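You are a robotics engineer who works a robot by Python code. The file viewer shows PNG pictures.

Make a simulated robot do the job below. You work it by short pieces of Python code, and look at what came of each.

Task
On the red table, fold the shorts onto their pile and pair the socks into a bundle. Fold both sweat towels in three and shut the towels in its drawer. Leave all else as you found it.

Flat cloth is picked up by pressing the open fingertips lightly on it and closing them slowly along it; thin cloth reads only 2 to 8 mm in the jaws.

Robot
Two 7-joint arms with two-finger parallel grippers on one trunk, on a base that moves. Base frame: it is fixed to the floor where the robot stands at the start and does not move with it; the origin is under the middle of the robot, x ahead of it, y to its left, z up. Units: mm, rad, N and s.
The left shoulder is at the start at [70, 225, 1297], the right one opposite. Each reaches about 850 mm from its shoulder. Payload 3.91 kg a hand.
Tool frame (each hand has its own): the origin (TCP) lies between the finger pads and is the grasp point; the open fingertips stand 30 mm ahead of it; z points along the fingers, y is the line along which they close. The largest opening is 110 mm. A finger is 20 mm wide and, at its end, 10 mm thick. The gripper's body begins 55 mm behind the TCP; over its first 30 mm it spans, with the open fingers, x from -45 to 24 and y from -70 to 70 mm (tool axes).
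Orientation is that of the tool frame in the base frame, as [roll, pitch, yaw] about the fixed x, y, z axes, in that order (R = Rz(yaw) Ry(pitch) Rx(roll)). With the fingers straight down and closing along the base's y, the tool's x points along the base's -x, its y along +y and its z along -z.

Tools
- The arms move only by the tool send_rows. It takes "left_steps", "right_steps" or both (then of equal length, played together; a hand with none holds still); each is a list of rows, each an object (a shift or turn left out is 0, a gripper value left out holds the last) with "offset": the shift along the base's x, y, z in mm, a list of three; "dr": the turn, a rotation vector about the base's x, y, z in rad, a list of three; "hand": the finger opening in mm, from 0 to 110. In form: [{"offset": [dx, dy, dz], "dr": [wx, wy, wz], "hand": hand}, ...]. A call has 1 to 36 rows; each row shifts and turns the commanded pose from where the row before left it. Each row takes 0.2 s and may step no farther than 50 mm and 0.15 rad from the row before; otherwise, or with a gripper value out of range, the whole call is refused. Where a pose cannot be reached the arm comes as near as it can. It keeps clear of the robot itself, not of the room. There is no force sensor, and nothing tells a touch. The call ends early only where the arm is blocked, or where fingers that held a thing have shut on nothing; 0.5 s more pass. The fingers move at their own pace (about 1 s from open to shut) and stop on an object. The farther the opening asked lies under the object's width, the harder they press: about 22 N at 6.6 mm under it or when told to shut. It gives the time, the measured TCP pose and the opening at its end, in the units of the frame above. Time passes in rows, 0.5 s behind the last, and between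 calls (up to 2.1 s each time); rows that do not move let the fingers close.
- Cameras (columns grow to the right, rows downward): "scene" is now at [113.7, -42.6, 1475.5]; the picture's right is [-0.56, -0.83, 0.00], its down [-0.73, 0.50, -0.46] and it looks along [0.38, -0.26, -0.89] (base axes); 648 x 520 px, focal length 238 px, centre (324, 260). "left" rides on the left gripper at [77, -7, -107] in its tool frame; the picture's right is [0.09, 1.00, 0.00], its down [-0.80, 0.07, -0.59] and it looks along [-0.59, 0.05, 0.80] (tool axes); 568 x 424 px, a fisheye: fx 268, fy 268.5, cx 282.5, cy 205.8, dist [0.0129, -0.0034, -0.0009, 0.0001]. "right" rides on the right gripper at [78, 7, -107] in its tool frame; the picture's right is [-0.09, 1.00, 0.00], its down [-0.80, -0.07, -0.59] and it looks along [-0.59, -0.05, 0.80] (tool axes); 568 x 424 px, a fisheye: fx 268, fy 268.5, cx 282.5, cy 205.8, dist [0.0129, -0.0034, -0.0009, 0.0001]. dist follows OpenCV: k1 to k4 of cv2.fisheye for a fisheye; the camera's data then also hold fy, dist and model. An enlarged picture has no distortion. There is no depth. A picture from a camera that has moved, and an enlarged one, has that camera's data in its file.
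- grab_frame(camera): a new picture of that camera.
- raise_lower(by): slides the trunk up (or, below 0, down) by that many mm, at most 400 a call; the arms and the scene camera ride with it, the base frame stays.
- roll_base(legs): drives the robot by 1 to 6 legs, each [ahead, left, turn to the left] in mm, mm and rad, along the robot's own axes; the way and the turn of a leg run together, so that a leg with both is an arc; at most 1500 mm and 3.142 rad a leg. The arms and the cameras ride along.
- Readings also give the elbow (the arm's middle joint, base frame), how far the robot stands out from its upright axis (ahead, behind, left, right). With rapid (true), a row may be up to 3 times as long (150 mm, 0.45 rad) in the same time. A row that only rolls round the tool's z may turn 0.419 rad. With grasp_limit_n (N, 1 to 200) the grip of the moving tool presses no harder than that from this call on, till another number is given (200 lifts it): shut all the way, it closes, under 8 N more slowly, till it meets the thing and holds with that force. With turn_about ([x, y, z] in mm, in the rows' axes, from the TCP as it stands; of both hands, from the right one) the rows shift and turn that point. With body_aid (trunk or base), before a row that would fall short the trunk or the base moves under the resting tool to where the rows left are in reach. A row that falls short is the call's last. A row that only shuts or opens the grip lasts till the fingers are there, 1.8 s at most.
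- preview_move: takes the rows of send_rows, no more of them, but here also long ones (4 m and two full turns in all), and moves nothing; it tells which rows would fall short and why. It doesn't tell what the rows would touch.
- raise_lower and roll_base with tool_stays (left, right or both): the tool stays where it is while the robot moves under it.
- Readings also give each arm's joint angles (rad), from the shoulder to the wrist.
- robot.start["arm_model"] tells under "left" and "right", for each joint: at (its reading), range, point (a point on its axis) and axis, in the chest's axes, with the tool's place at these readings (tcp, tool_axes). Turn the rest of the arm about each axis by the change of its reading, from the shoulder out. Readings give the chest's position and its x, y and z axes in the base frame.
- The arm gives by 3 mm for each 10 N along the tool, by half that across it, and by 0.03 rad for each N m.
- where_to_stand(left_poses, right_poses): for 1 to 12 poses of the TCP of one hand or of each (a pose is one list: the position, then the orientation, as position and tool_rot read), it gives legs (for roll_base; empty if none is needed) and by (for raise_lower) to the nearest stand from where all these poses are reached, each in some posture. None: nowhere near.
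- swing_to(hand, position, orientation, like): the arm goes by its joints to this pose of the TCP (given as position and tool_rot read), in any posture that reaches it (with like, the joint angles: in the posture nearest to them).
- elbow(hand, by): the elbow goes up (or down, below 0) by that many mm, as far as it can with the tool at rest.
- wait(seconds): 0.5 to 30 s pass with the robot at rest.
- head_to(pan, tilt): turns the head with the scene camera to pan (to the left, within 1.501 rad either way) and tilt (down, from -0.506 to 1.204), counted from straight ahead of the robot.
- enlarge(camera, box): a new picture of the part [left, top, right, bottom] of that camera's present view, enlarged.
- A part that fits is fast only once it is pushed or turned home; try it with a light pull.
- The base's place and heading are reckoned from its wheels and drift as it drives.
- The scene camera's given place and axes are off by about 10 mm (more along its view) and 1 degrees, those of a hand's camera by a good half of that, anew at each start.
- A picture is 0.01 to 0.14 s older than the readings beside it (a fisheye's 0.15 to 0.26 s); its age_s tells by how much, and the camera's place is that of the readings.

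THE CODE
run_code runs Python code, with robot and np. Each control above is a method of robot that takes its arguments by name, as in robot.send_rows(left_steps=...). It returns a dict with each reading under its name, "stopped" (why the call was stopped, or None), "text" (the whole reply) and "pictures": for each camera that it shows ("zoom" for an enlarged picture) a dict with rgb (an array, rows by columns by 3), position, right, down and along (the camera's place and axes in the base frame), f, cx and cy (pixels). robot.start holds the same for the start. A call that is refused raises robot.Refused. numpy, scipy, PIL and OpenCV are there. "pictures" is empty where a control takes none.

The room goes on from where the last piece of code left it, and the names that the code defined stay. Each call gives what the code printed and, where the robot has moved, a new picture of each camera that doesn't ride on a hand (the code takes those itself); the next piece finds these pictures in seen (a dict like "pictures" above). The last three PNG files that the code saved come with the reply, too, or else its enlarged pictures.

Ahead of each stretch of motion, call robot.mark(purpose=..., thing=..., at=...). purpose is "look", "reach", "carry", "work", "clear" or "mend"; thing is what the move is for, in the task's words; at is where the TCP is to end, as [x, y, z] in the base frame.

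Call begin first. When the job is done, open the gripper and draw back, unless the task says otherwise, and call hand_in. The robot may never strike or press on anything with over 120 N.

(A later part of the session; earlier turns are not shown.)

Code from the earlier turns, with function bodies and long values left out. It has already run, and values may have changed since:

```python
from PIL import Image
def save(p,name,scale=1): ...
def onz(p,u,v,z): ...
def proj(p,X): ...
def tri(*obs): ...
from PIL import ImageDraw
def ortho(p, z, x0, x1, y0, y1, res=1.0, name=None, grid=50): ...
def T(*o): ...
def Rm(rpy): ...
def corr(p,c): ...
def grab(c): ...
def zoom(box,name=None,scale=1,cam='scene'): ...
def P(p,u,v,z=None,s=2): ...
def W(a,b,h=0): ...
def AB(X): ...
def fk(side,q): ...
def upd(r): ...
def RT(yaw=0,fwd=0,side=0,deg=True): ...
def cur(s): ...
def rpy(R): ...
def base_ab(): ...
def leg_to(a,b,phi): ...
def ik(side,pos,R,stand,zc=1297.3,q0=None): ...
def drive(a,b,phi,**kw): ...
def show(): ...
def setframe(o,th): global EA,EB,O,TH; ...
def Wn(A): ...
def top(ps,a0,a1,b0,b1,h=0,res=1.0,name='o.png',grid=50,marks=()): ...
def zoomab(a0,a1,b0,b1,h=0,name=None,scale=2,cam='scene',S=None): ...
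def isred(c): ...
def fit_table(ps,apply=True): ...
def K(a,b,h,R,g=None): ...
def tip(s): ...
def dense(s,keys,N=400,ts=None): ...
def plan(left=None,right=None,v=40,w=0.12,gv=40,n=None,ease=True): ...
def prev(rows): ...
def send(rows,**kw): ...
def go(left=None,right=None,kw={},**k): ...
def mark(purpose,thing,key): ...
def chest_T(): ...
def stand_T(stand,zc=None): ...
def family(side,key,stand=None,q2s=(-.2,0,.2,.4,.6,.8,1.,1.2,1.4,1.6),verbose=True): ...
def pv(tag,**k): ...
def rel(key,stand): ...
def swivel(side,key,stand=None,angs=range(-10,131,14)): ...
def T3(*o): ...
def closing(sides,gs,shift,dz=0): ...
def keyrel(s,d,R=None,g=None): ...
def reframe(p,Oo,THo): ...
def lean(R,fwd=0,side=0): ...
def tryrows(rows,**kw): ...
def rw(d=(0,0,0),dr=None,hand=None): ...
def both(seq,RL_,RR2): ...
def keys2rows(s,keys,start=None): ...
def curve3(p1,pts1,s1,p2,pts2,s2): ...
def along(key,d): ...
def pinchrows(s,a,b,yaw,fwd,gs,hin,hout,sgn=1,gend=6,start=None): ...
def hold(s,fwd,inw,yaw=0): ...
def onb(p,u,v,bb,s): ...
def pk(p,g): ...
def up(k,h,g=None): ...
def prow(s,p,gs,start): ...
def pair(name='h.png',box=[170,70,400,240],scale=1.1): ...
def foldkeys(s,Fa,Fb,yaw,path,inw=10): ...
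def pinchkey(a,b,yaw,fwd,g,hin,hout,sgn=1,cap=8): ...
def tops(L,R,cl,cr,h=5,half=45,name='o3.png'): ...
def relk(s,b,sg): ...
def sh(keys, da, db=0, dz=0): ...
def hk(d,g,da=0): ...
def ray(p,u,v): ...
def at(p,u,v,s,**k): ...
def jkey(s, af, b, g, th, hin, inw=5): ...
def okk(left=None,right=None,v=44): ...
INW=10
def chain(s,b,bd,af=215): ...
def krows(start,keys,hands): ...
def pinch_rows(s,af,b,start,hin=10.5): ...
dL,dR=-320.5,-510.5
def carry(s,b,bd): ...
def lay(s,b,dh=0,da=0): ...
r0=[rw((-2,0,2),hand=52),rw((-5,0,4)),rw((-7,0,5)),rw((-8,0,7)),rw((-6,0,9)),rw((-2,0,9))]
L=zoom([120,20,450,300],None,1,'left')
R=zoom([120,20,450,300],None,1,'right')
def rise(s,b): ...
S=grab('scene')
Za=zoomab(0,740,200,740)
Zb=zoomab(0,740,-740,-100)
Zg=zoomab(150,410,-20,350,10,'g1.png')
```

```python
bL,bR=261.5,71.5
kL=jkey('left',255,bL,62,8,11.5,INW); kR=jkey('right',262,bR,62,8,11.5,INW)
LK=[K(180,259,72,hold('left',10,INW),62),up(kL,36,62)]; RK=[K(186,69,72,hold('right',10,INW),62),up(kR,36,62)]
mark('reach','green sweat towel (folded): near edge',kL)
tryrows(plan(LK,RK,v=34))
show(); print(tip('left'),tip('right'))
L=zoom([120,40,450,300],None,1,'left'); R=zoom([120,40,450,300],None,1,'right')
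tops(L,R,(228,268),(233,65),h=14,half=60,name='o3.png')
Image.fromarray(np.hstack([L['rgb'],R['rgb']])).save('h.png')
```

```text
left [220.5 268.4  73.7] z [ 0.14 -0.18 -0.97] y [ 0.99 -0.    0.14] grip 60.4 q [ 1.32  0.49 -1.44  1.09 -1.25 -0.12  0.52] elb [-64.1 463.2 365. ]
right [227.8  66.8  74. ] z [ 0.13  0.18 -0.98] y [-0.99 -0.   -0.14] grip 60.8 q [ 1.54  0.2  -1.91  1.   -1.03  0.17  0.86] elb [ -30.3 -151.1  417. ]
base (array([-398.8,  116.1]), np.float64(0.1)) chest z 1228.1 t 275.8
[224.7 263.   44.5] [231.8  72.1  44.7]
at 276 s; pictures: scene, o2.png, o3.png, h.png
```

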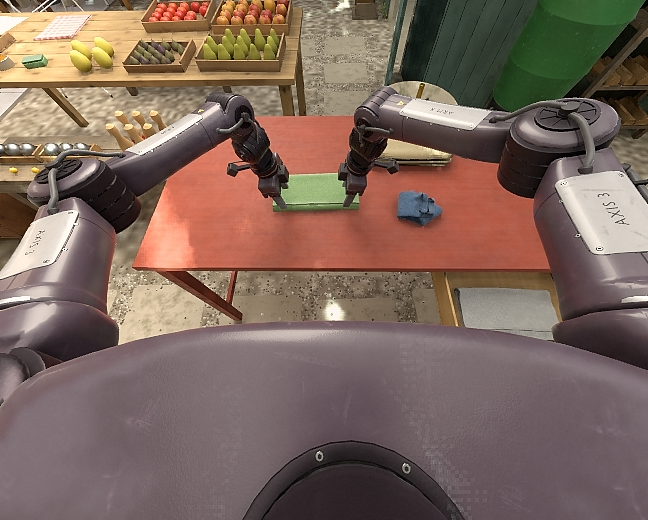

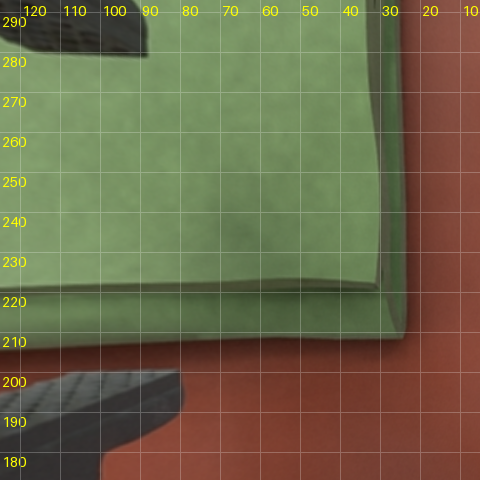

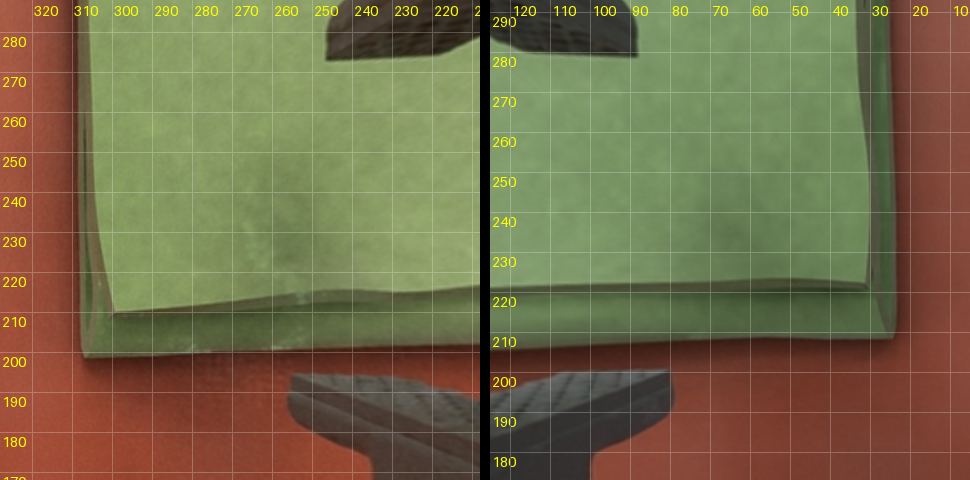

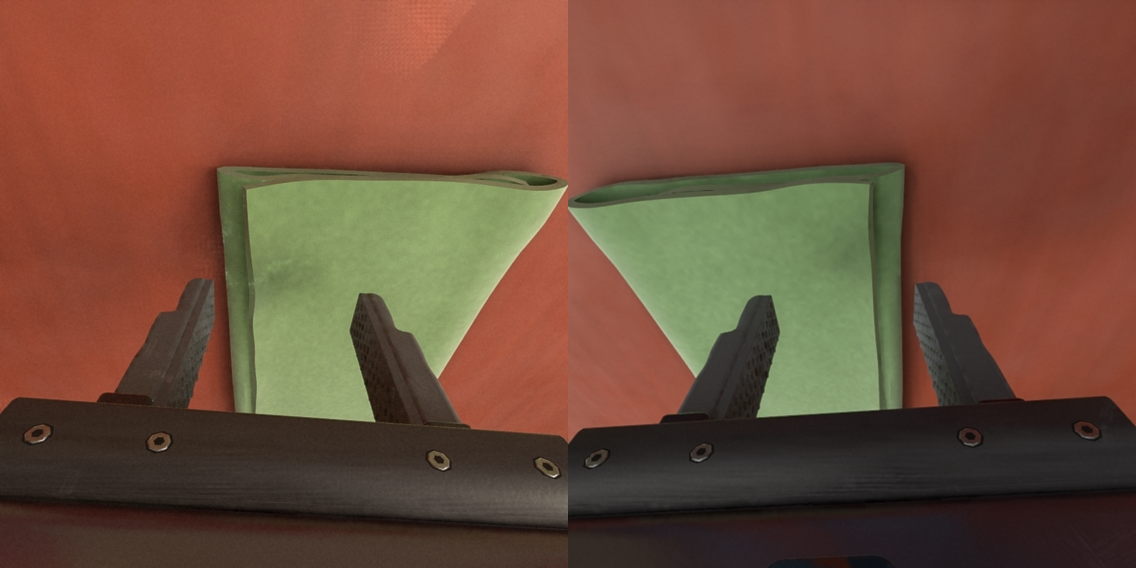

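```python
afL,afR=257,265; bL,bR=261,71
kL=jkey('left',afL,bL,62,8,11.5,INW); kR=jkey('right',afR,bR,62,8,11.5,INW)
rows=plan([up(kL,18,62),kL],[up(kR,18,62),kR],n=5)
for s in rows:
    for r in rows[s]: r.pop('hand',None)
tryrows(rows)
show(); print(tip('left'),tip('right'), AB(kL[0]),AB(kR[0]))
pair('h.png',[120,40,450,300],1.0)
```

```text
left [222.2 266.2  39.6] z [ 0.14 -0.17 -0.98] y [ 0.99 -0.    0.14] grip 63.1 q [ 1.27  0.45 -1.47  1.01 -1.18 -0.13  0.48] elb [-63.5 451.8 351. ]
right [230.2  66.1  39.4] z [ 0.15  0.17 -0.97] y [-0.99  0.01 -0.15] grip 60.4 q [ 1.48  0.17 -1.93  0.92 -0.98  0.15  0.83] elb [ -31.4 -141.6  396. ]
base (array([-398.8,  116.1]), np.float64(0.1)) chest z 1228.1 t 277.6
[226.3 261.   10.3] [234.6  71.3  10.2] [222.2 266.2  38.2] [230.2  65.8  38.2]
at 278 s; pictures: scene, h.png
```

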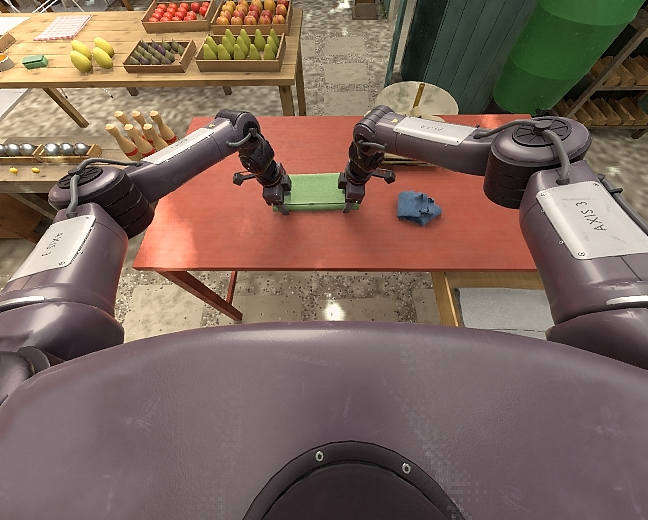

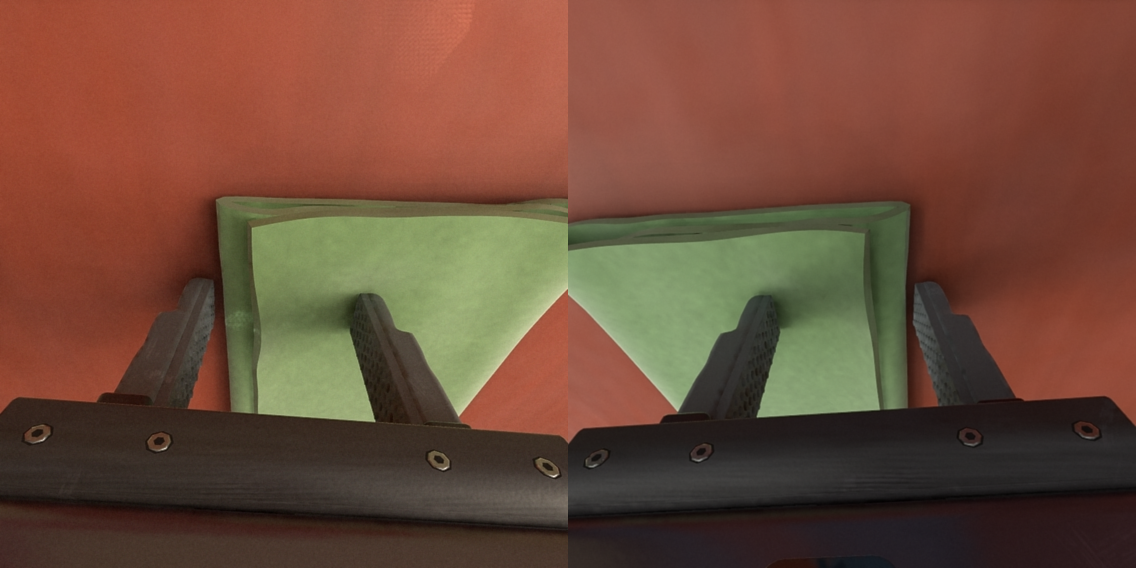

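```python
rl,eL=pinch_rows('left',afL,bL,kL); rr,eR=pinch_rows('right',afR,bR,kR)
mark('reach','green sweat towel (folded): pinch the near edge',eL)
tryrows({'left_steps':rl,'right_steps':rr})
show(); print(tip('left'),tip('right'))
pair('h.png',[120,40,450,300],1.0)
Z=zoomab(120,420,-30,370,10,'g1.png')
```

```text
left [240.2 265.9  40.4] z [ 0.27 -0.17 -0.95] y [0.96 0.   0.28] grip 10.6 q [ 1.25  0.5  -1.47  1.09 -1.05 -0.22  0.46] elb [-70.8 465.6 346. ]
right [246.8  66.6  40.1] z [ 0.27  0.17 -0.95] y [-0.96  0.   -0.28] grip 15.6 q [ 1.47  0.2  -1.93  1.   -0.88  0.02  0.83] elb [ -32.6 -152.6  394. ]
base (array([-398.8,  116.1]), np.float64(0.1)) chest z 1228.2 t 280.7
[248.4 260.8  12. ] [255.   71.6  11.7]
at 281 s; pictures: scene, h.png, g1.png
```

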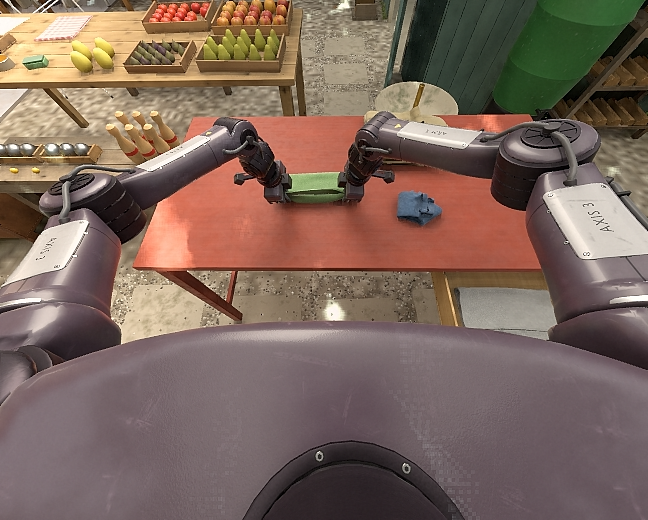

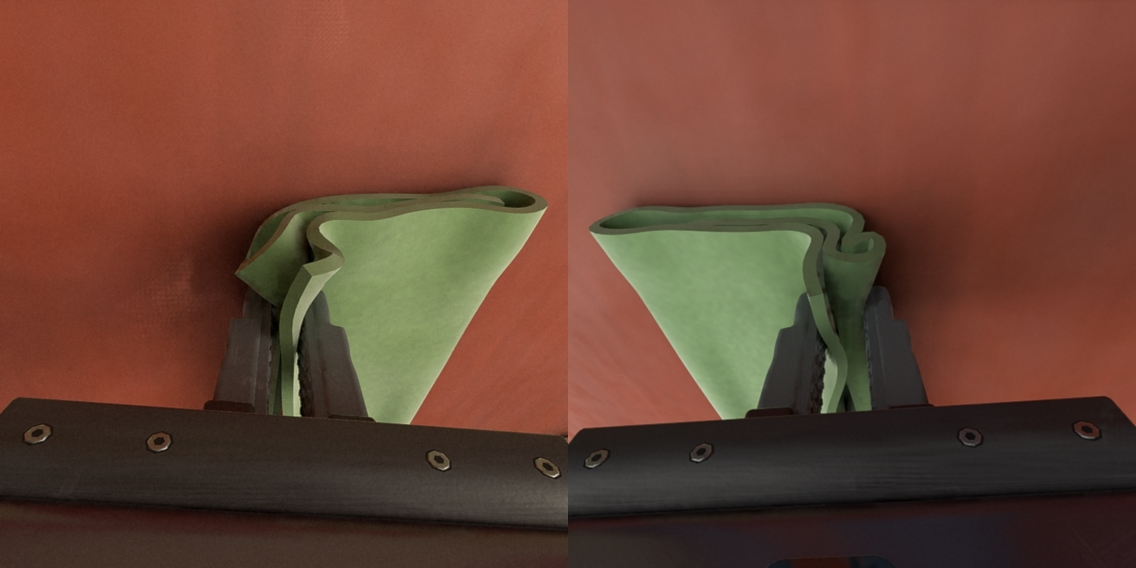

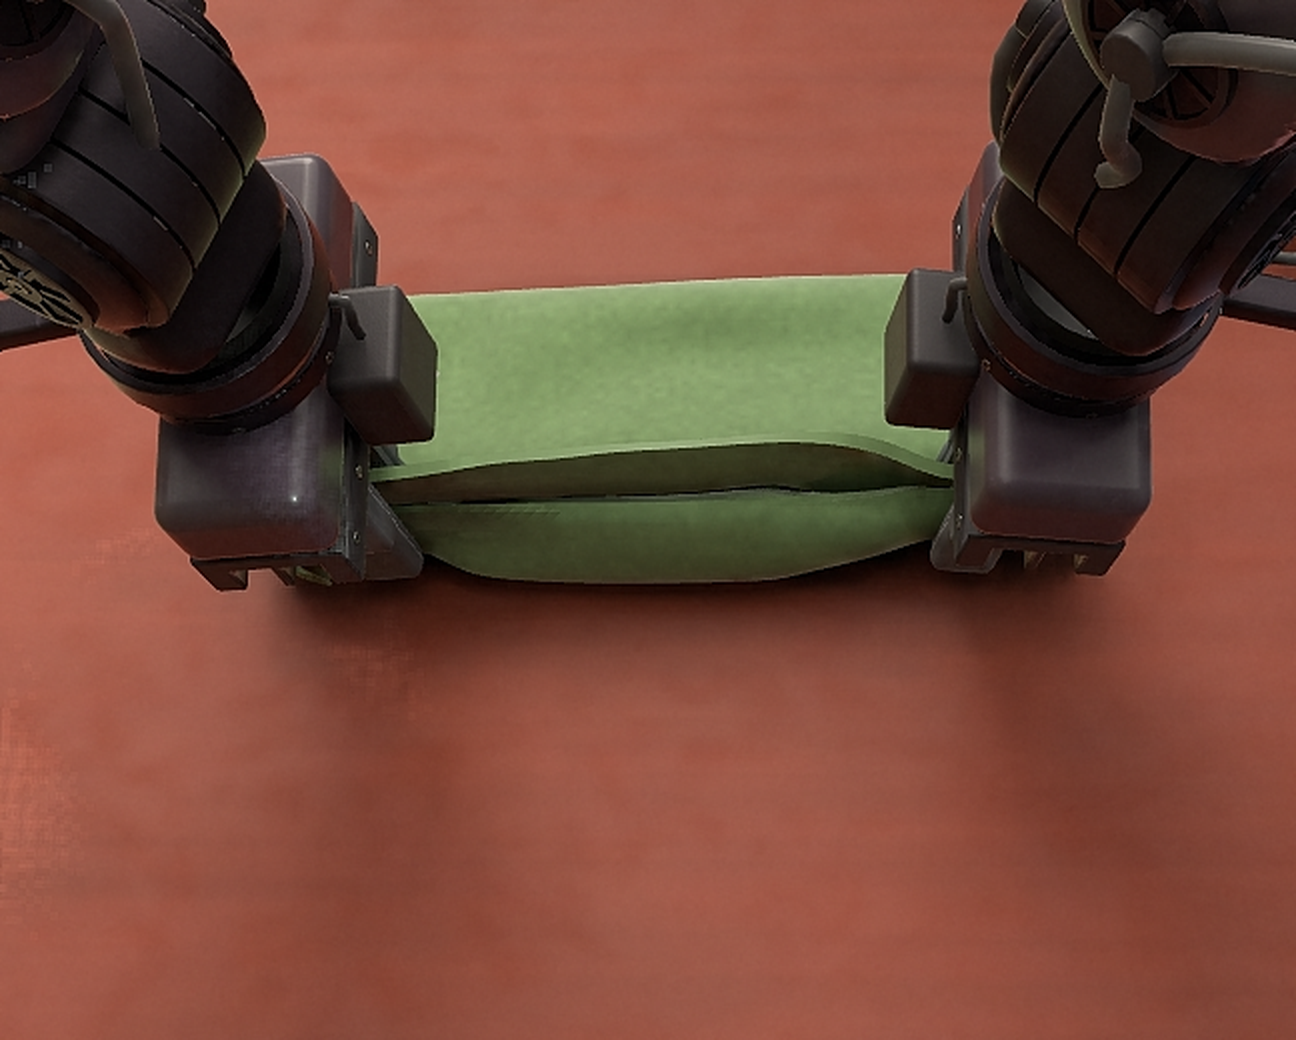

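```python
def carry2(s,b,da): return [K(250+da,b,50,hold(s,18,INW)),K(234+da*0.6,b,105,hold(s,21,INW)),K(170+da*0.2,b,142,hold(s,24,INW)),K(20,b,145,hold(s,26,INW))]
mark('carry','green sweat towel (folded): into the drawer',K(-116,dL,-72,hold('left',15,INW)))
tryrows(plan(carry2('left',261,0),carry2('right',71,7),v=28))
show(); print(tip('left'),tip('right'))
pair('h.png',[120,20,450,300],1.0)
```

```text
left [  6.3 265.9 168.8] z [ 0.42 -0.17 -0.89] y [ 0.9  -0.    0.43] grip 10.3 q [ 1.29  1.06 -1.35  2.38 -1.34 -0.48  1.17] elb [-172.   591.2  389. ]
right [  6.8  65.6 169.5] z [ 0.43  0.18 -0.88] y [-0.9   0.   -0.44] grip 12.5 q [ 1.76  0.58 -1.83  2.28 -1.21 -0.45  1.61] elb [ -70.5 -259.1  474. ]
base (array([-398.8,  116.1]), np.float64(0.1)) chest z 1227.1 t 283.8
[ 19.1 260.7 142.1] [ 19.7  71.1 143. ]
at 285 s; pictures: scene, h.png
```

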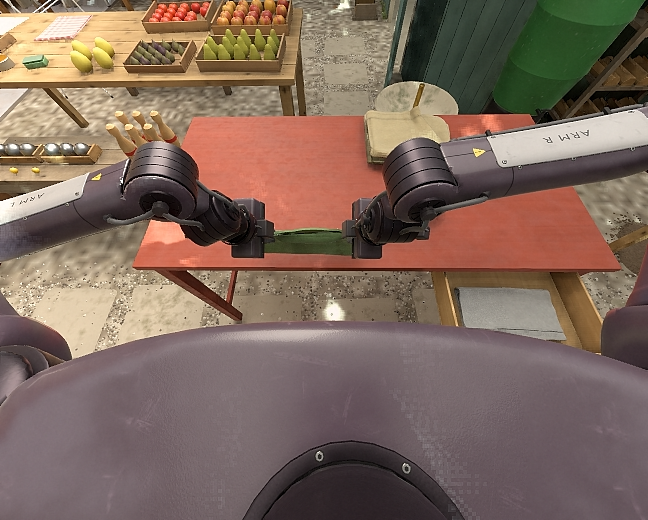

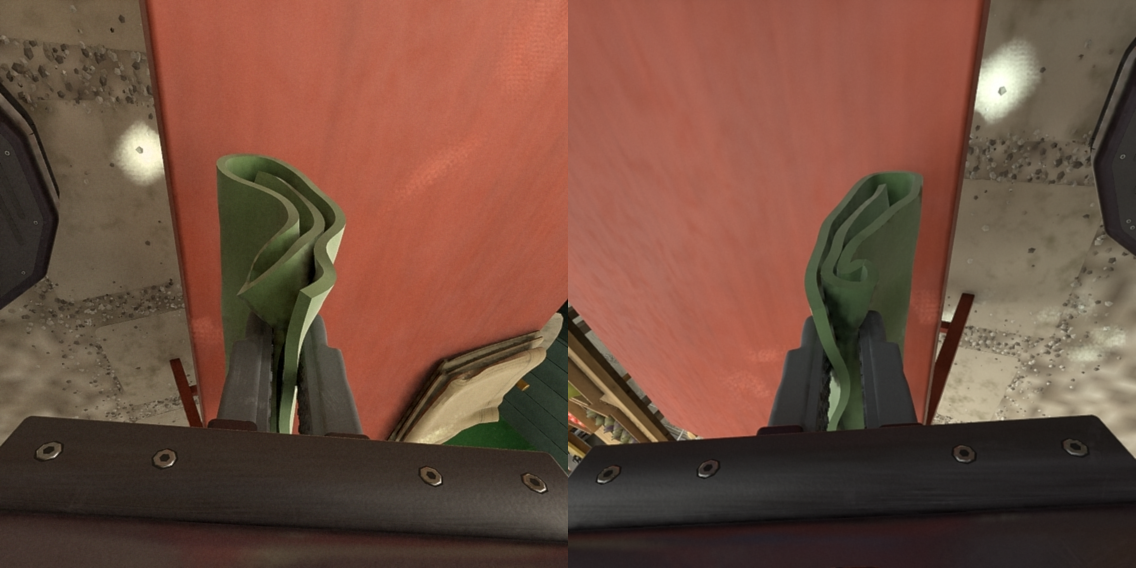

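```python
drive(-485,-466,0)
S=grab('scene');Za=zoomab(0,740,0,740);Zb=zoomab(0,740,-740,-200)
print(fit_table([S,Za,Zb]))
show(); print(tip('left'),tip('right'))
L=zoom([120,20,450,300],None,1,'left'); R=zoom([120,20,450,300],None,1,'right')
Image.fromarray(np.hstack([L['rgb'],R['rgb']])).save('h.png')
top([L],-260,40,-420,-190,h=-100,res=0.5,name='o1.png'); top([R],-260,40,-640,-410,h=-100,res=0.5,name='o2.png')
Image.fromarray(np.hstack([np.array(Image.open('o1.png').convert('RGB')),np.array(Image.open('o2.png').convert('RGB'))])).save('o3.png')
Z=zoomab(-220,150,-680,-150,0,'g1.png')
Image.open('h.png').save('h.png')
```

```text
drive None (array([-487.1, -476.9]), np.float64(0.8))
table shift [-5.8738 -1.1949  0.0138] [(26, 25, 0.9), (104, 104, 0.6), (57, 55, 0.6), (42, 38, 0.7)]
[-5.87378288 -1.19492815  0.01376078]
left [ -80.3 -319.3  169.2] z [ 0.42 -0.17 -0.89] y [ 0.9  -0.    0.43] grip 10.3 q [ 1.29  1.06 -1.35  2.38 -1.34 -0.48  1.17] elb [-257.7    7.2  389. ]
right [ -79.8 -520.1  169.8] z [ 0.43  0.18 -0.88] y [-0.9   0.01 -0.44] grip 12.5 q [ 1.76  0.58 -1.83  2.28 -1.2  -0.45  1.61] elb [-157.6 -844.7  474. ]
base (array([-487.7, -469.1]), np.float64(0.0)) chest z 1227.1 t 290.1
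[ -67.6 -324.5  142.5] [ -66.9 -514.6  143.3]
at 291 s; pictures: scene, o3.png, g1.png, h.png
```

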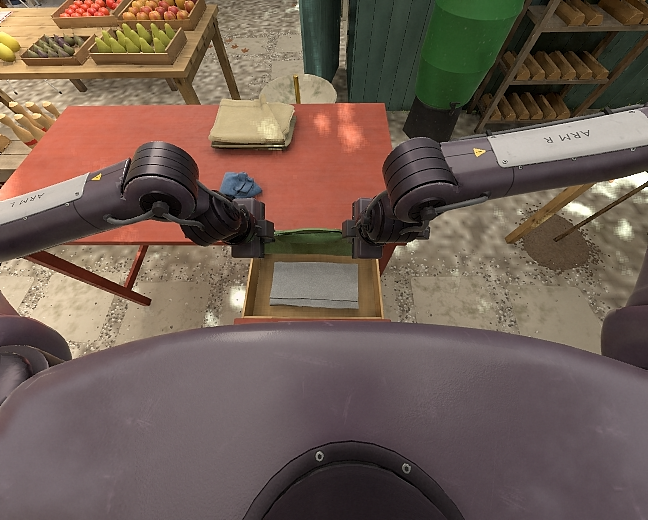

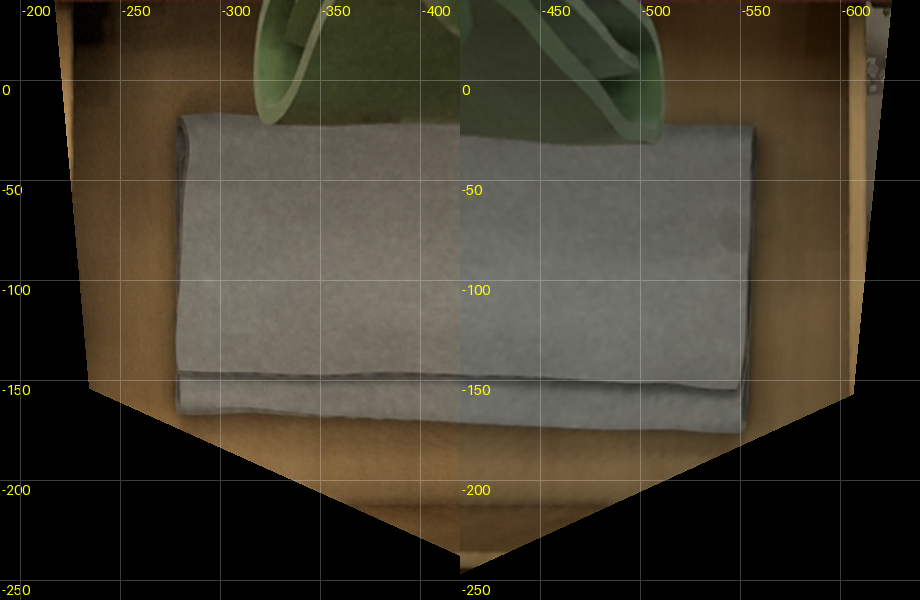

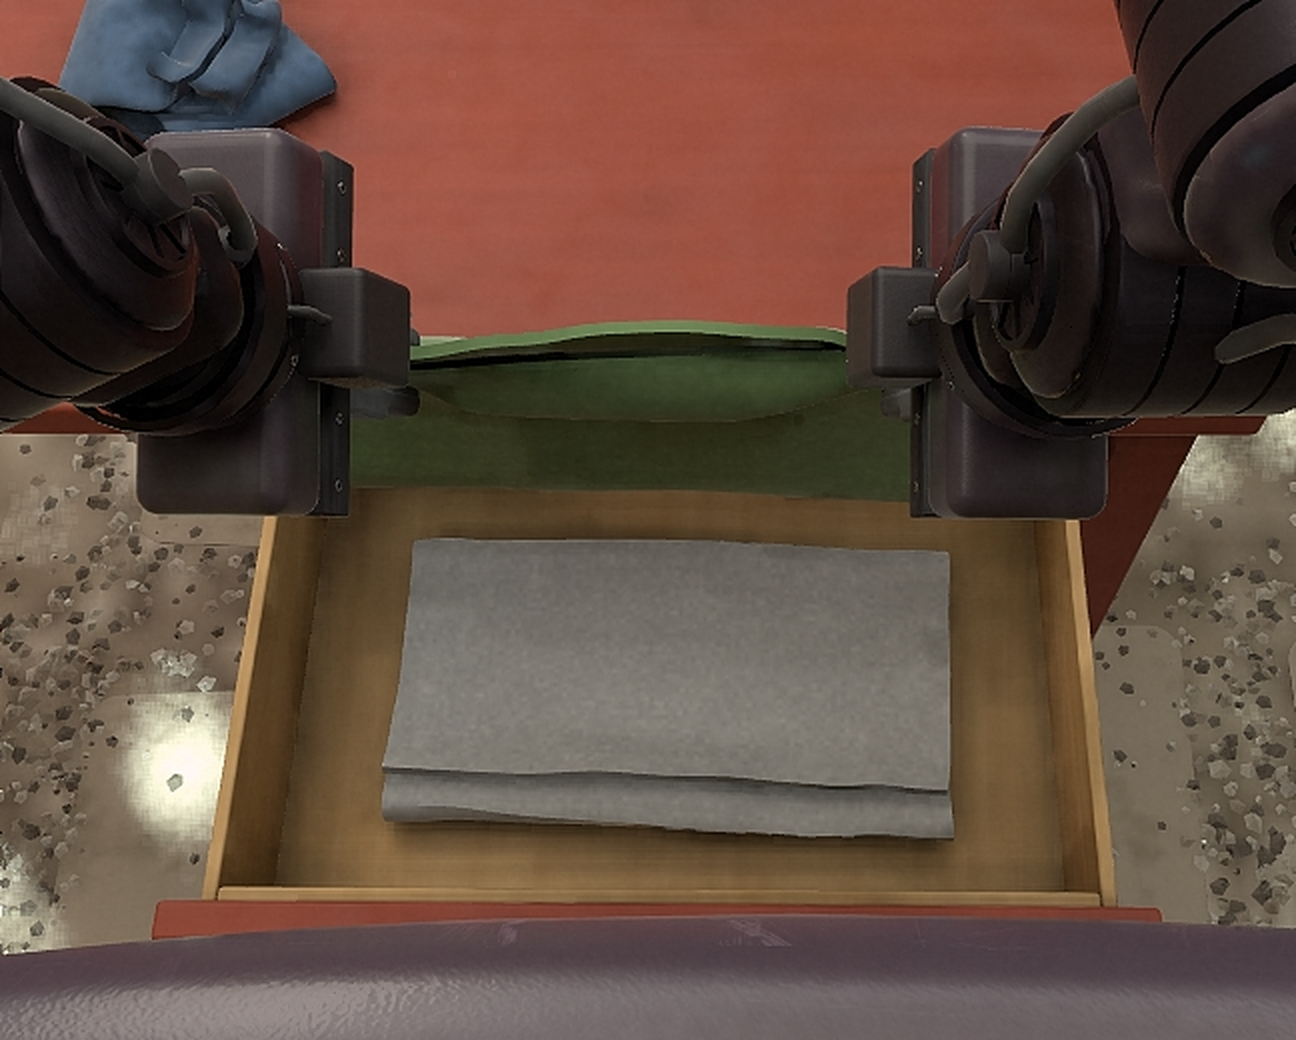

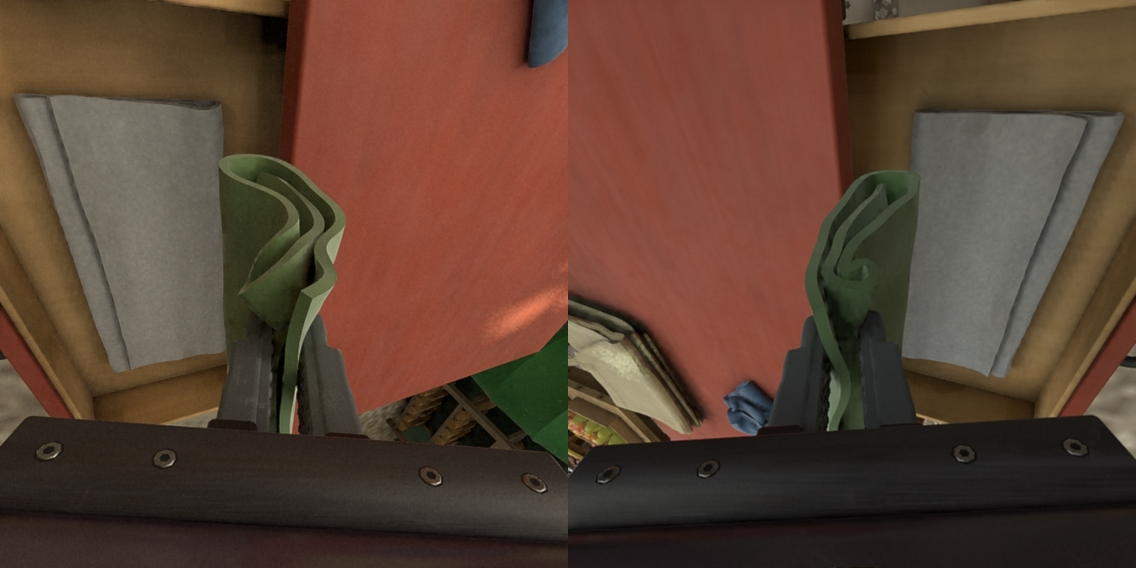

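```python
ll,lr=lay('left',-321,16,-4),lay('right',-511,16,-8)
mark('carry','green sweat towel (folded): onto the grey one in the drawer',ll[-1])
tryrows(plan(ll,lr,v=20))
show(); print(tip('left'),tip('right'))
pair('h.png',[120,20,450,300],1.0)
Z=zoomab(-220,150,-680,-150,0,'g1.png')
```

```text
left [-127.8 -315.5  -42.4] z [ 0.26 -0.18 -0.95] y [0.97 0.   0.26] grip 10.3 q [ 0.87  1.01 -1.64  2.04 -0.7  -0.67  0.62] elb [-282.4   -2.6  315. ]
right [-130.7 -515.4  -42.3] z [ 0.26  0.17 -0.95] y [-0.96 -0.01 -0.26] grip 12.5 q [ 1.32  0.48 -2.13  1.94 -0.73 -0.65  1.23] elb [-151.7 -818.4  353. ]
base (array([-487.7, -469.3]), np.float64(0.0)) chest z 1227.1 t 294.3
[-120.  -320.8  -70.9] [-122.9 -510.3  -70.8]
at 294 s; pictures: scene, h.png, g1.png
```

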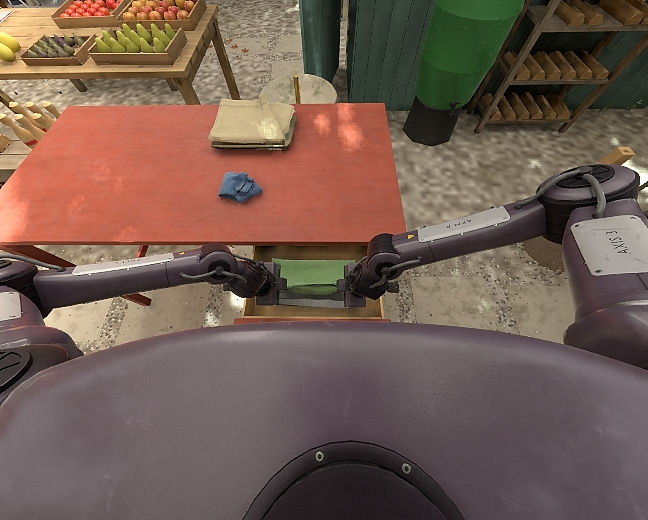

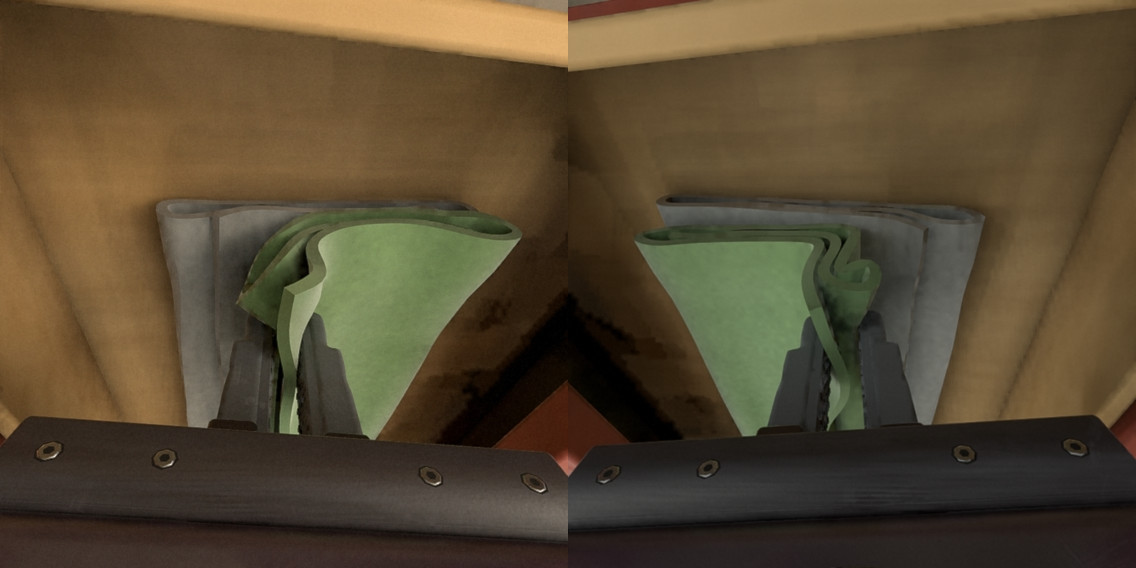

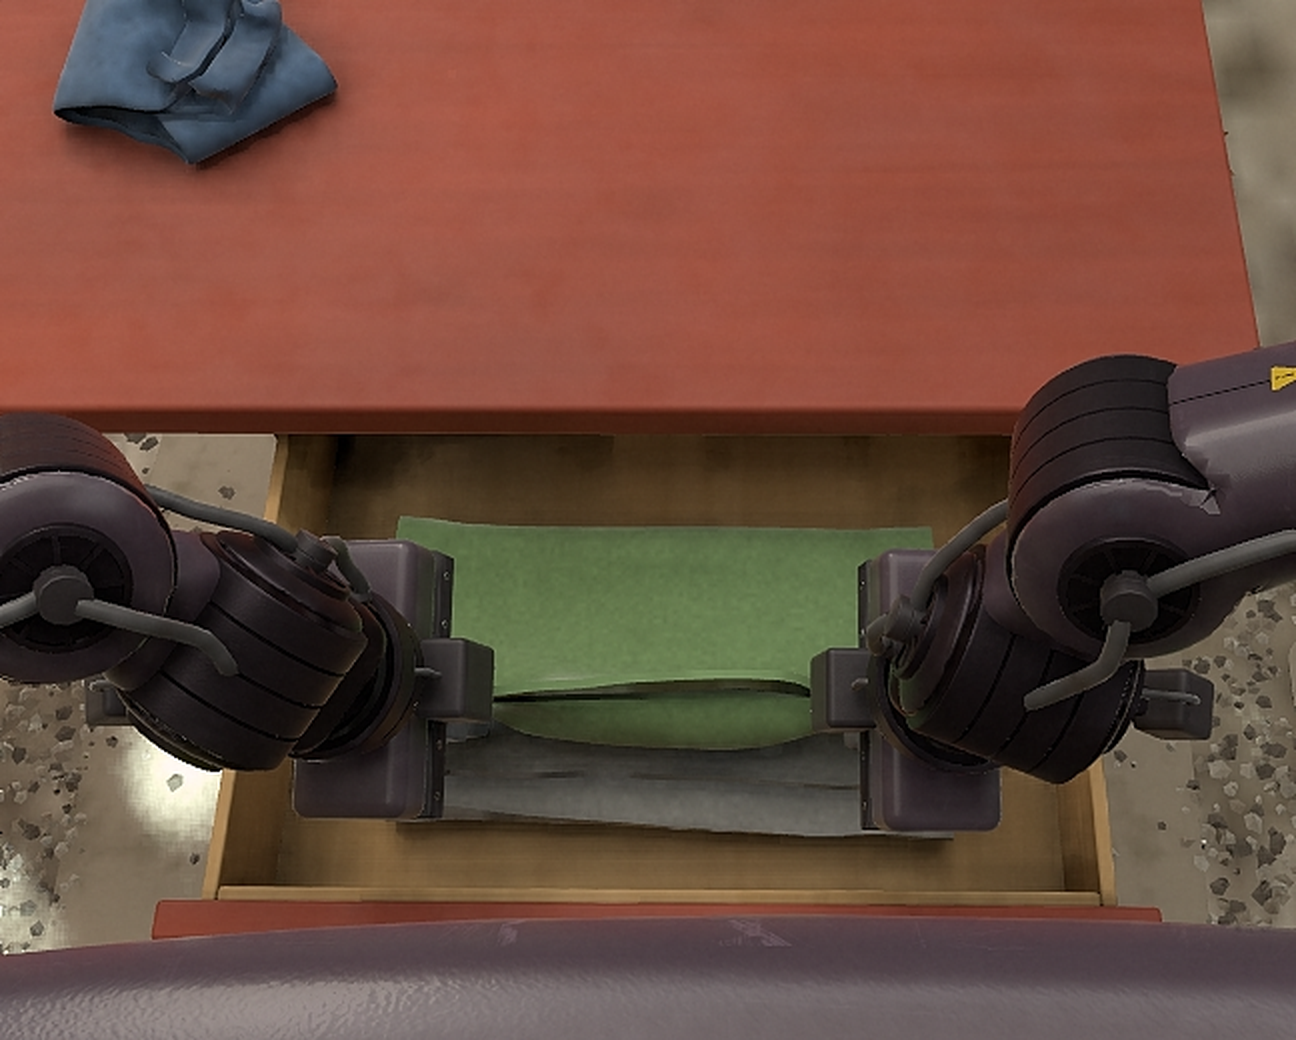

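```python
mark('clear','green sweat towel (folded): let go',K(-150,dL,-32,hold('left',15,INW)))
r0=[rw((-2,0,2),hand=52),rw((-5,0,4)),rw((-7,0,5)),rw((-8,0,7)),rw((-6,0,10)),rw((-3,0,12))]
tryrows({'left_steps':r0,'right_steps':r0})
show(); print(tip('left'),tip('right'))
pair('h.png',[120,20,450,300],1.0)
Z=zoomab(-220,150,-680,-150,0,'g1.png')
```

```text
left [-158.6 -315.1   -2.5] z [ 0.26 -0.18 -0.95] y [0.96 0.   0.26] grip 51.7 q [ 0.88  1.1  -1.61  2.22 -0.8  -0.72  0.73] elb [-296.6   11.9  332. ]
right [-162.5 -514.6   -1.8] z [ 0.26  0.18 -0.95] y [-0.97 -0.   -0.26] grip 51.7 q [ 1.37  0.5  -2.09  2.11 -0.87 -0.7   1.39] elb [-151.1 -824.7  367. ]
base (array([-487.7, -469.3]), np.float64(0.0)) chest z 1227.2 t 296.7
[-150.9 -320.4  -31. ] [-154.8 -509.3  -30.3]
at 297 s; pictures: scene, h.png, g1.png
```

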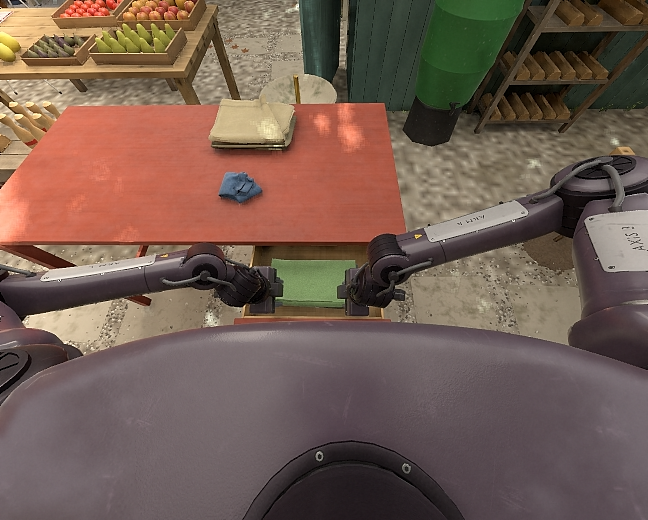

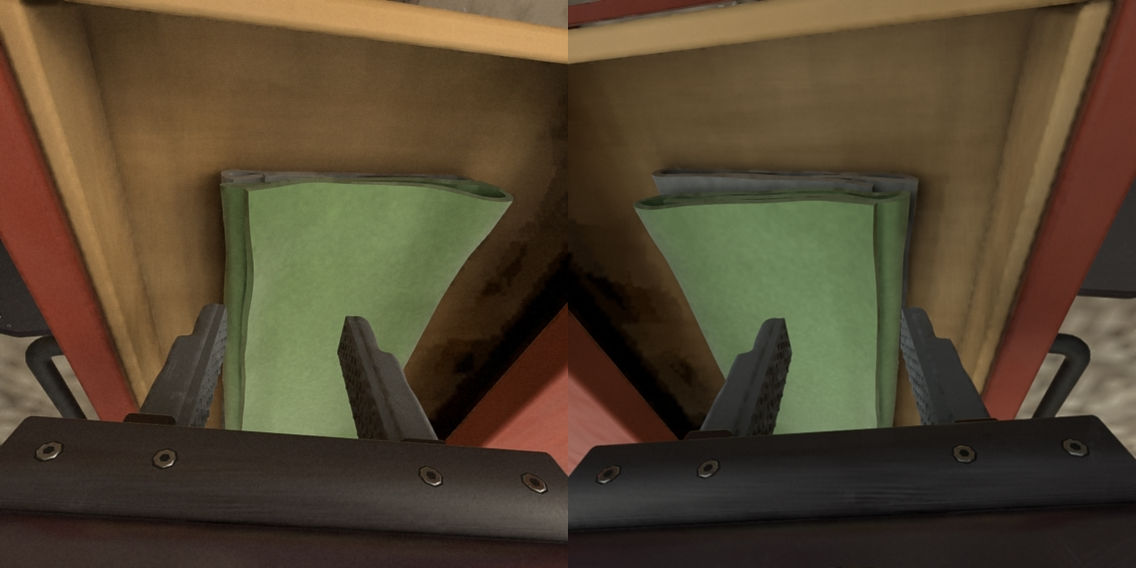

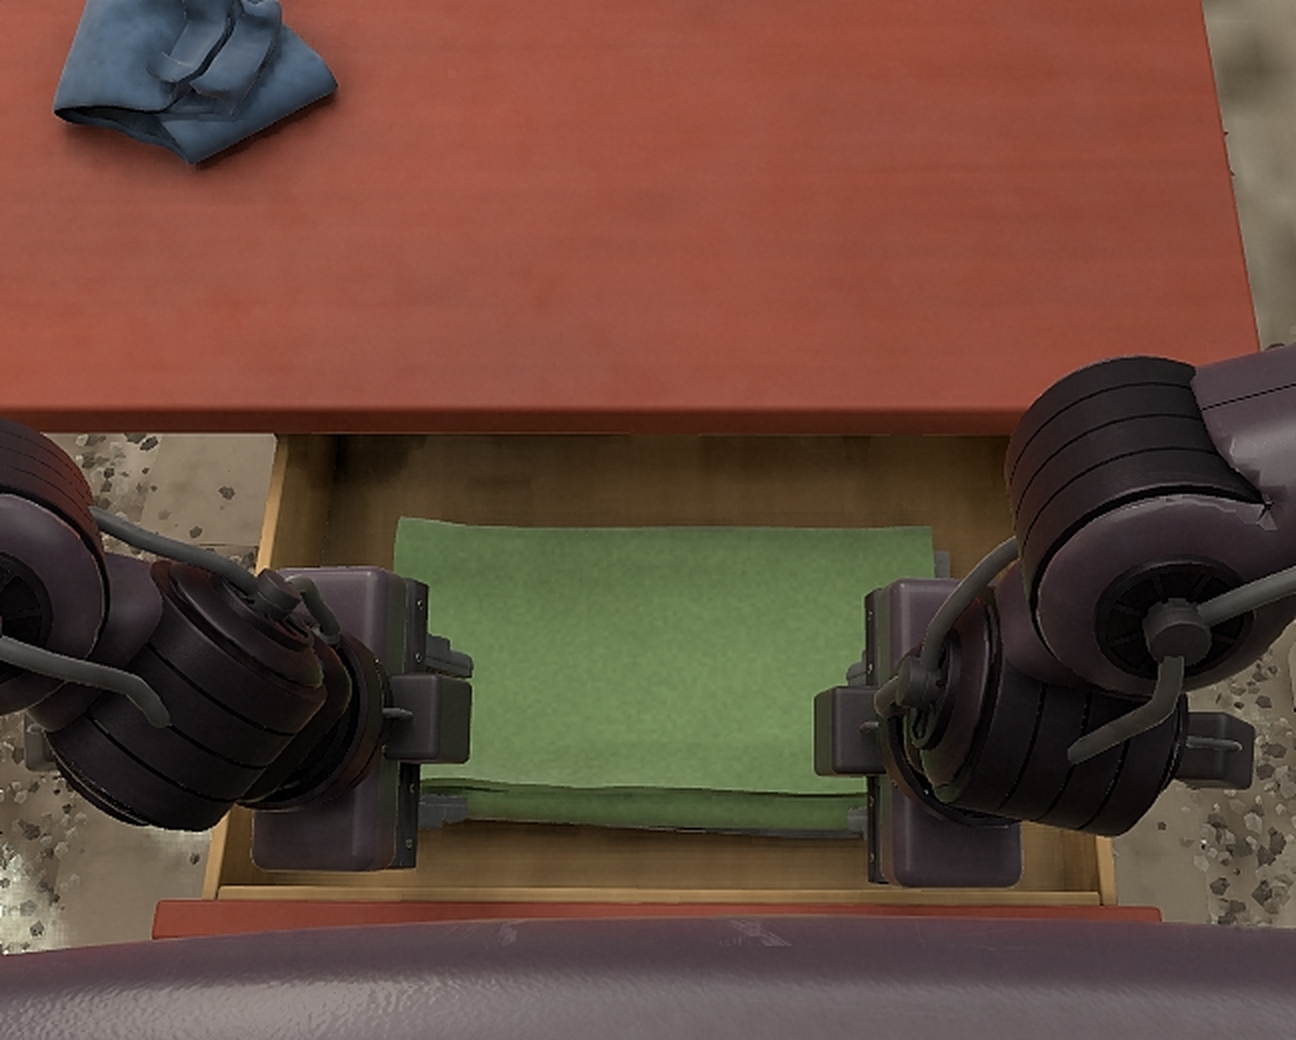

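```python
bar=np.array([-28-247.6,-414,-77.5])
LK=[K(-178,-338,6,hold('left',19,13),42),K(-255,-390,8,hold('left',28,19),32),K(-296,-401,-28,hold('left',39,22),28),hk(-22,28)]
RK=[K(-155,-520,8,hold('right',15,10),52),K(-140,-580,55,hold('right',17,10),52),K(-125,-640,75,hold('right',19,10),52),K(-120,-670,80,hold('right',20,10),52)]
print(okk(LK+[hk(17,25),hk(17,0,258)],None,v=34))
mark('reach','drawer handle',hk(17,25))
tryrows(plan(LK,RK,v=30))
show(); print(tip('left'),tip('right'))
Lh=zoom([150,40,420,260],'l.png',2,'left')
im=Image.open('l.png').convert('RGB'); d=ImageDraw.Draw(im)
for p in [(bar[0],b,-77.5) for b in (-354,-375,-414,-450,-475)]+[(bar[0]+35,-354,-77.5),(bar[0]+35,-475,-77.5)]:
    uv=np.array(proj(Lh,W(*p))).ravel()[:2]*2
    d.ellipse([uv[0]-5,uv[1]-5,uv[0]+5,uv[1]+5],fill='yellow')
im.save('l.png')
Z=zoomab(-240,60,-660,-170,-70,'g1.png')
```

```text
every row is in reach
left [-308.9 -394.   -43.4] z [ 0.65 -0.39 -0.66] y [ 0.71 -0.02  0.71] grip 27.7 q [ 0.16  0.85 -2.03  2.06  1.19 -0.43 -0.89] elb [-390.6  -32.5  219. ]
right [-130.3 -676.2  107.7] z [ 0.33  0.18 -0.93] y [-0.94  0.   -0.34] grip 51.7 q [ 1.69  1.32 -2.06  2.43 -0.94 -0.46  0.92] elb [-322.8 -981.7  432. ]
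base (array([-487.7, -469.3]), np.float64(0.0)) chest z 1226.8 t 299.9
[-289.5 -405.5  -63.2] [-120.3 -670.9   79.9]
at 300 s; pictures: scene, l.png, g1.png
```

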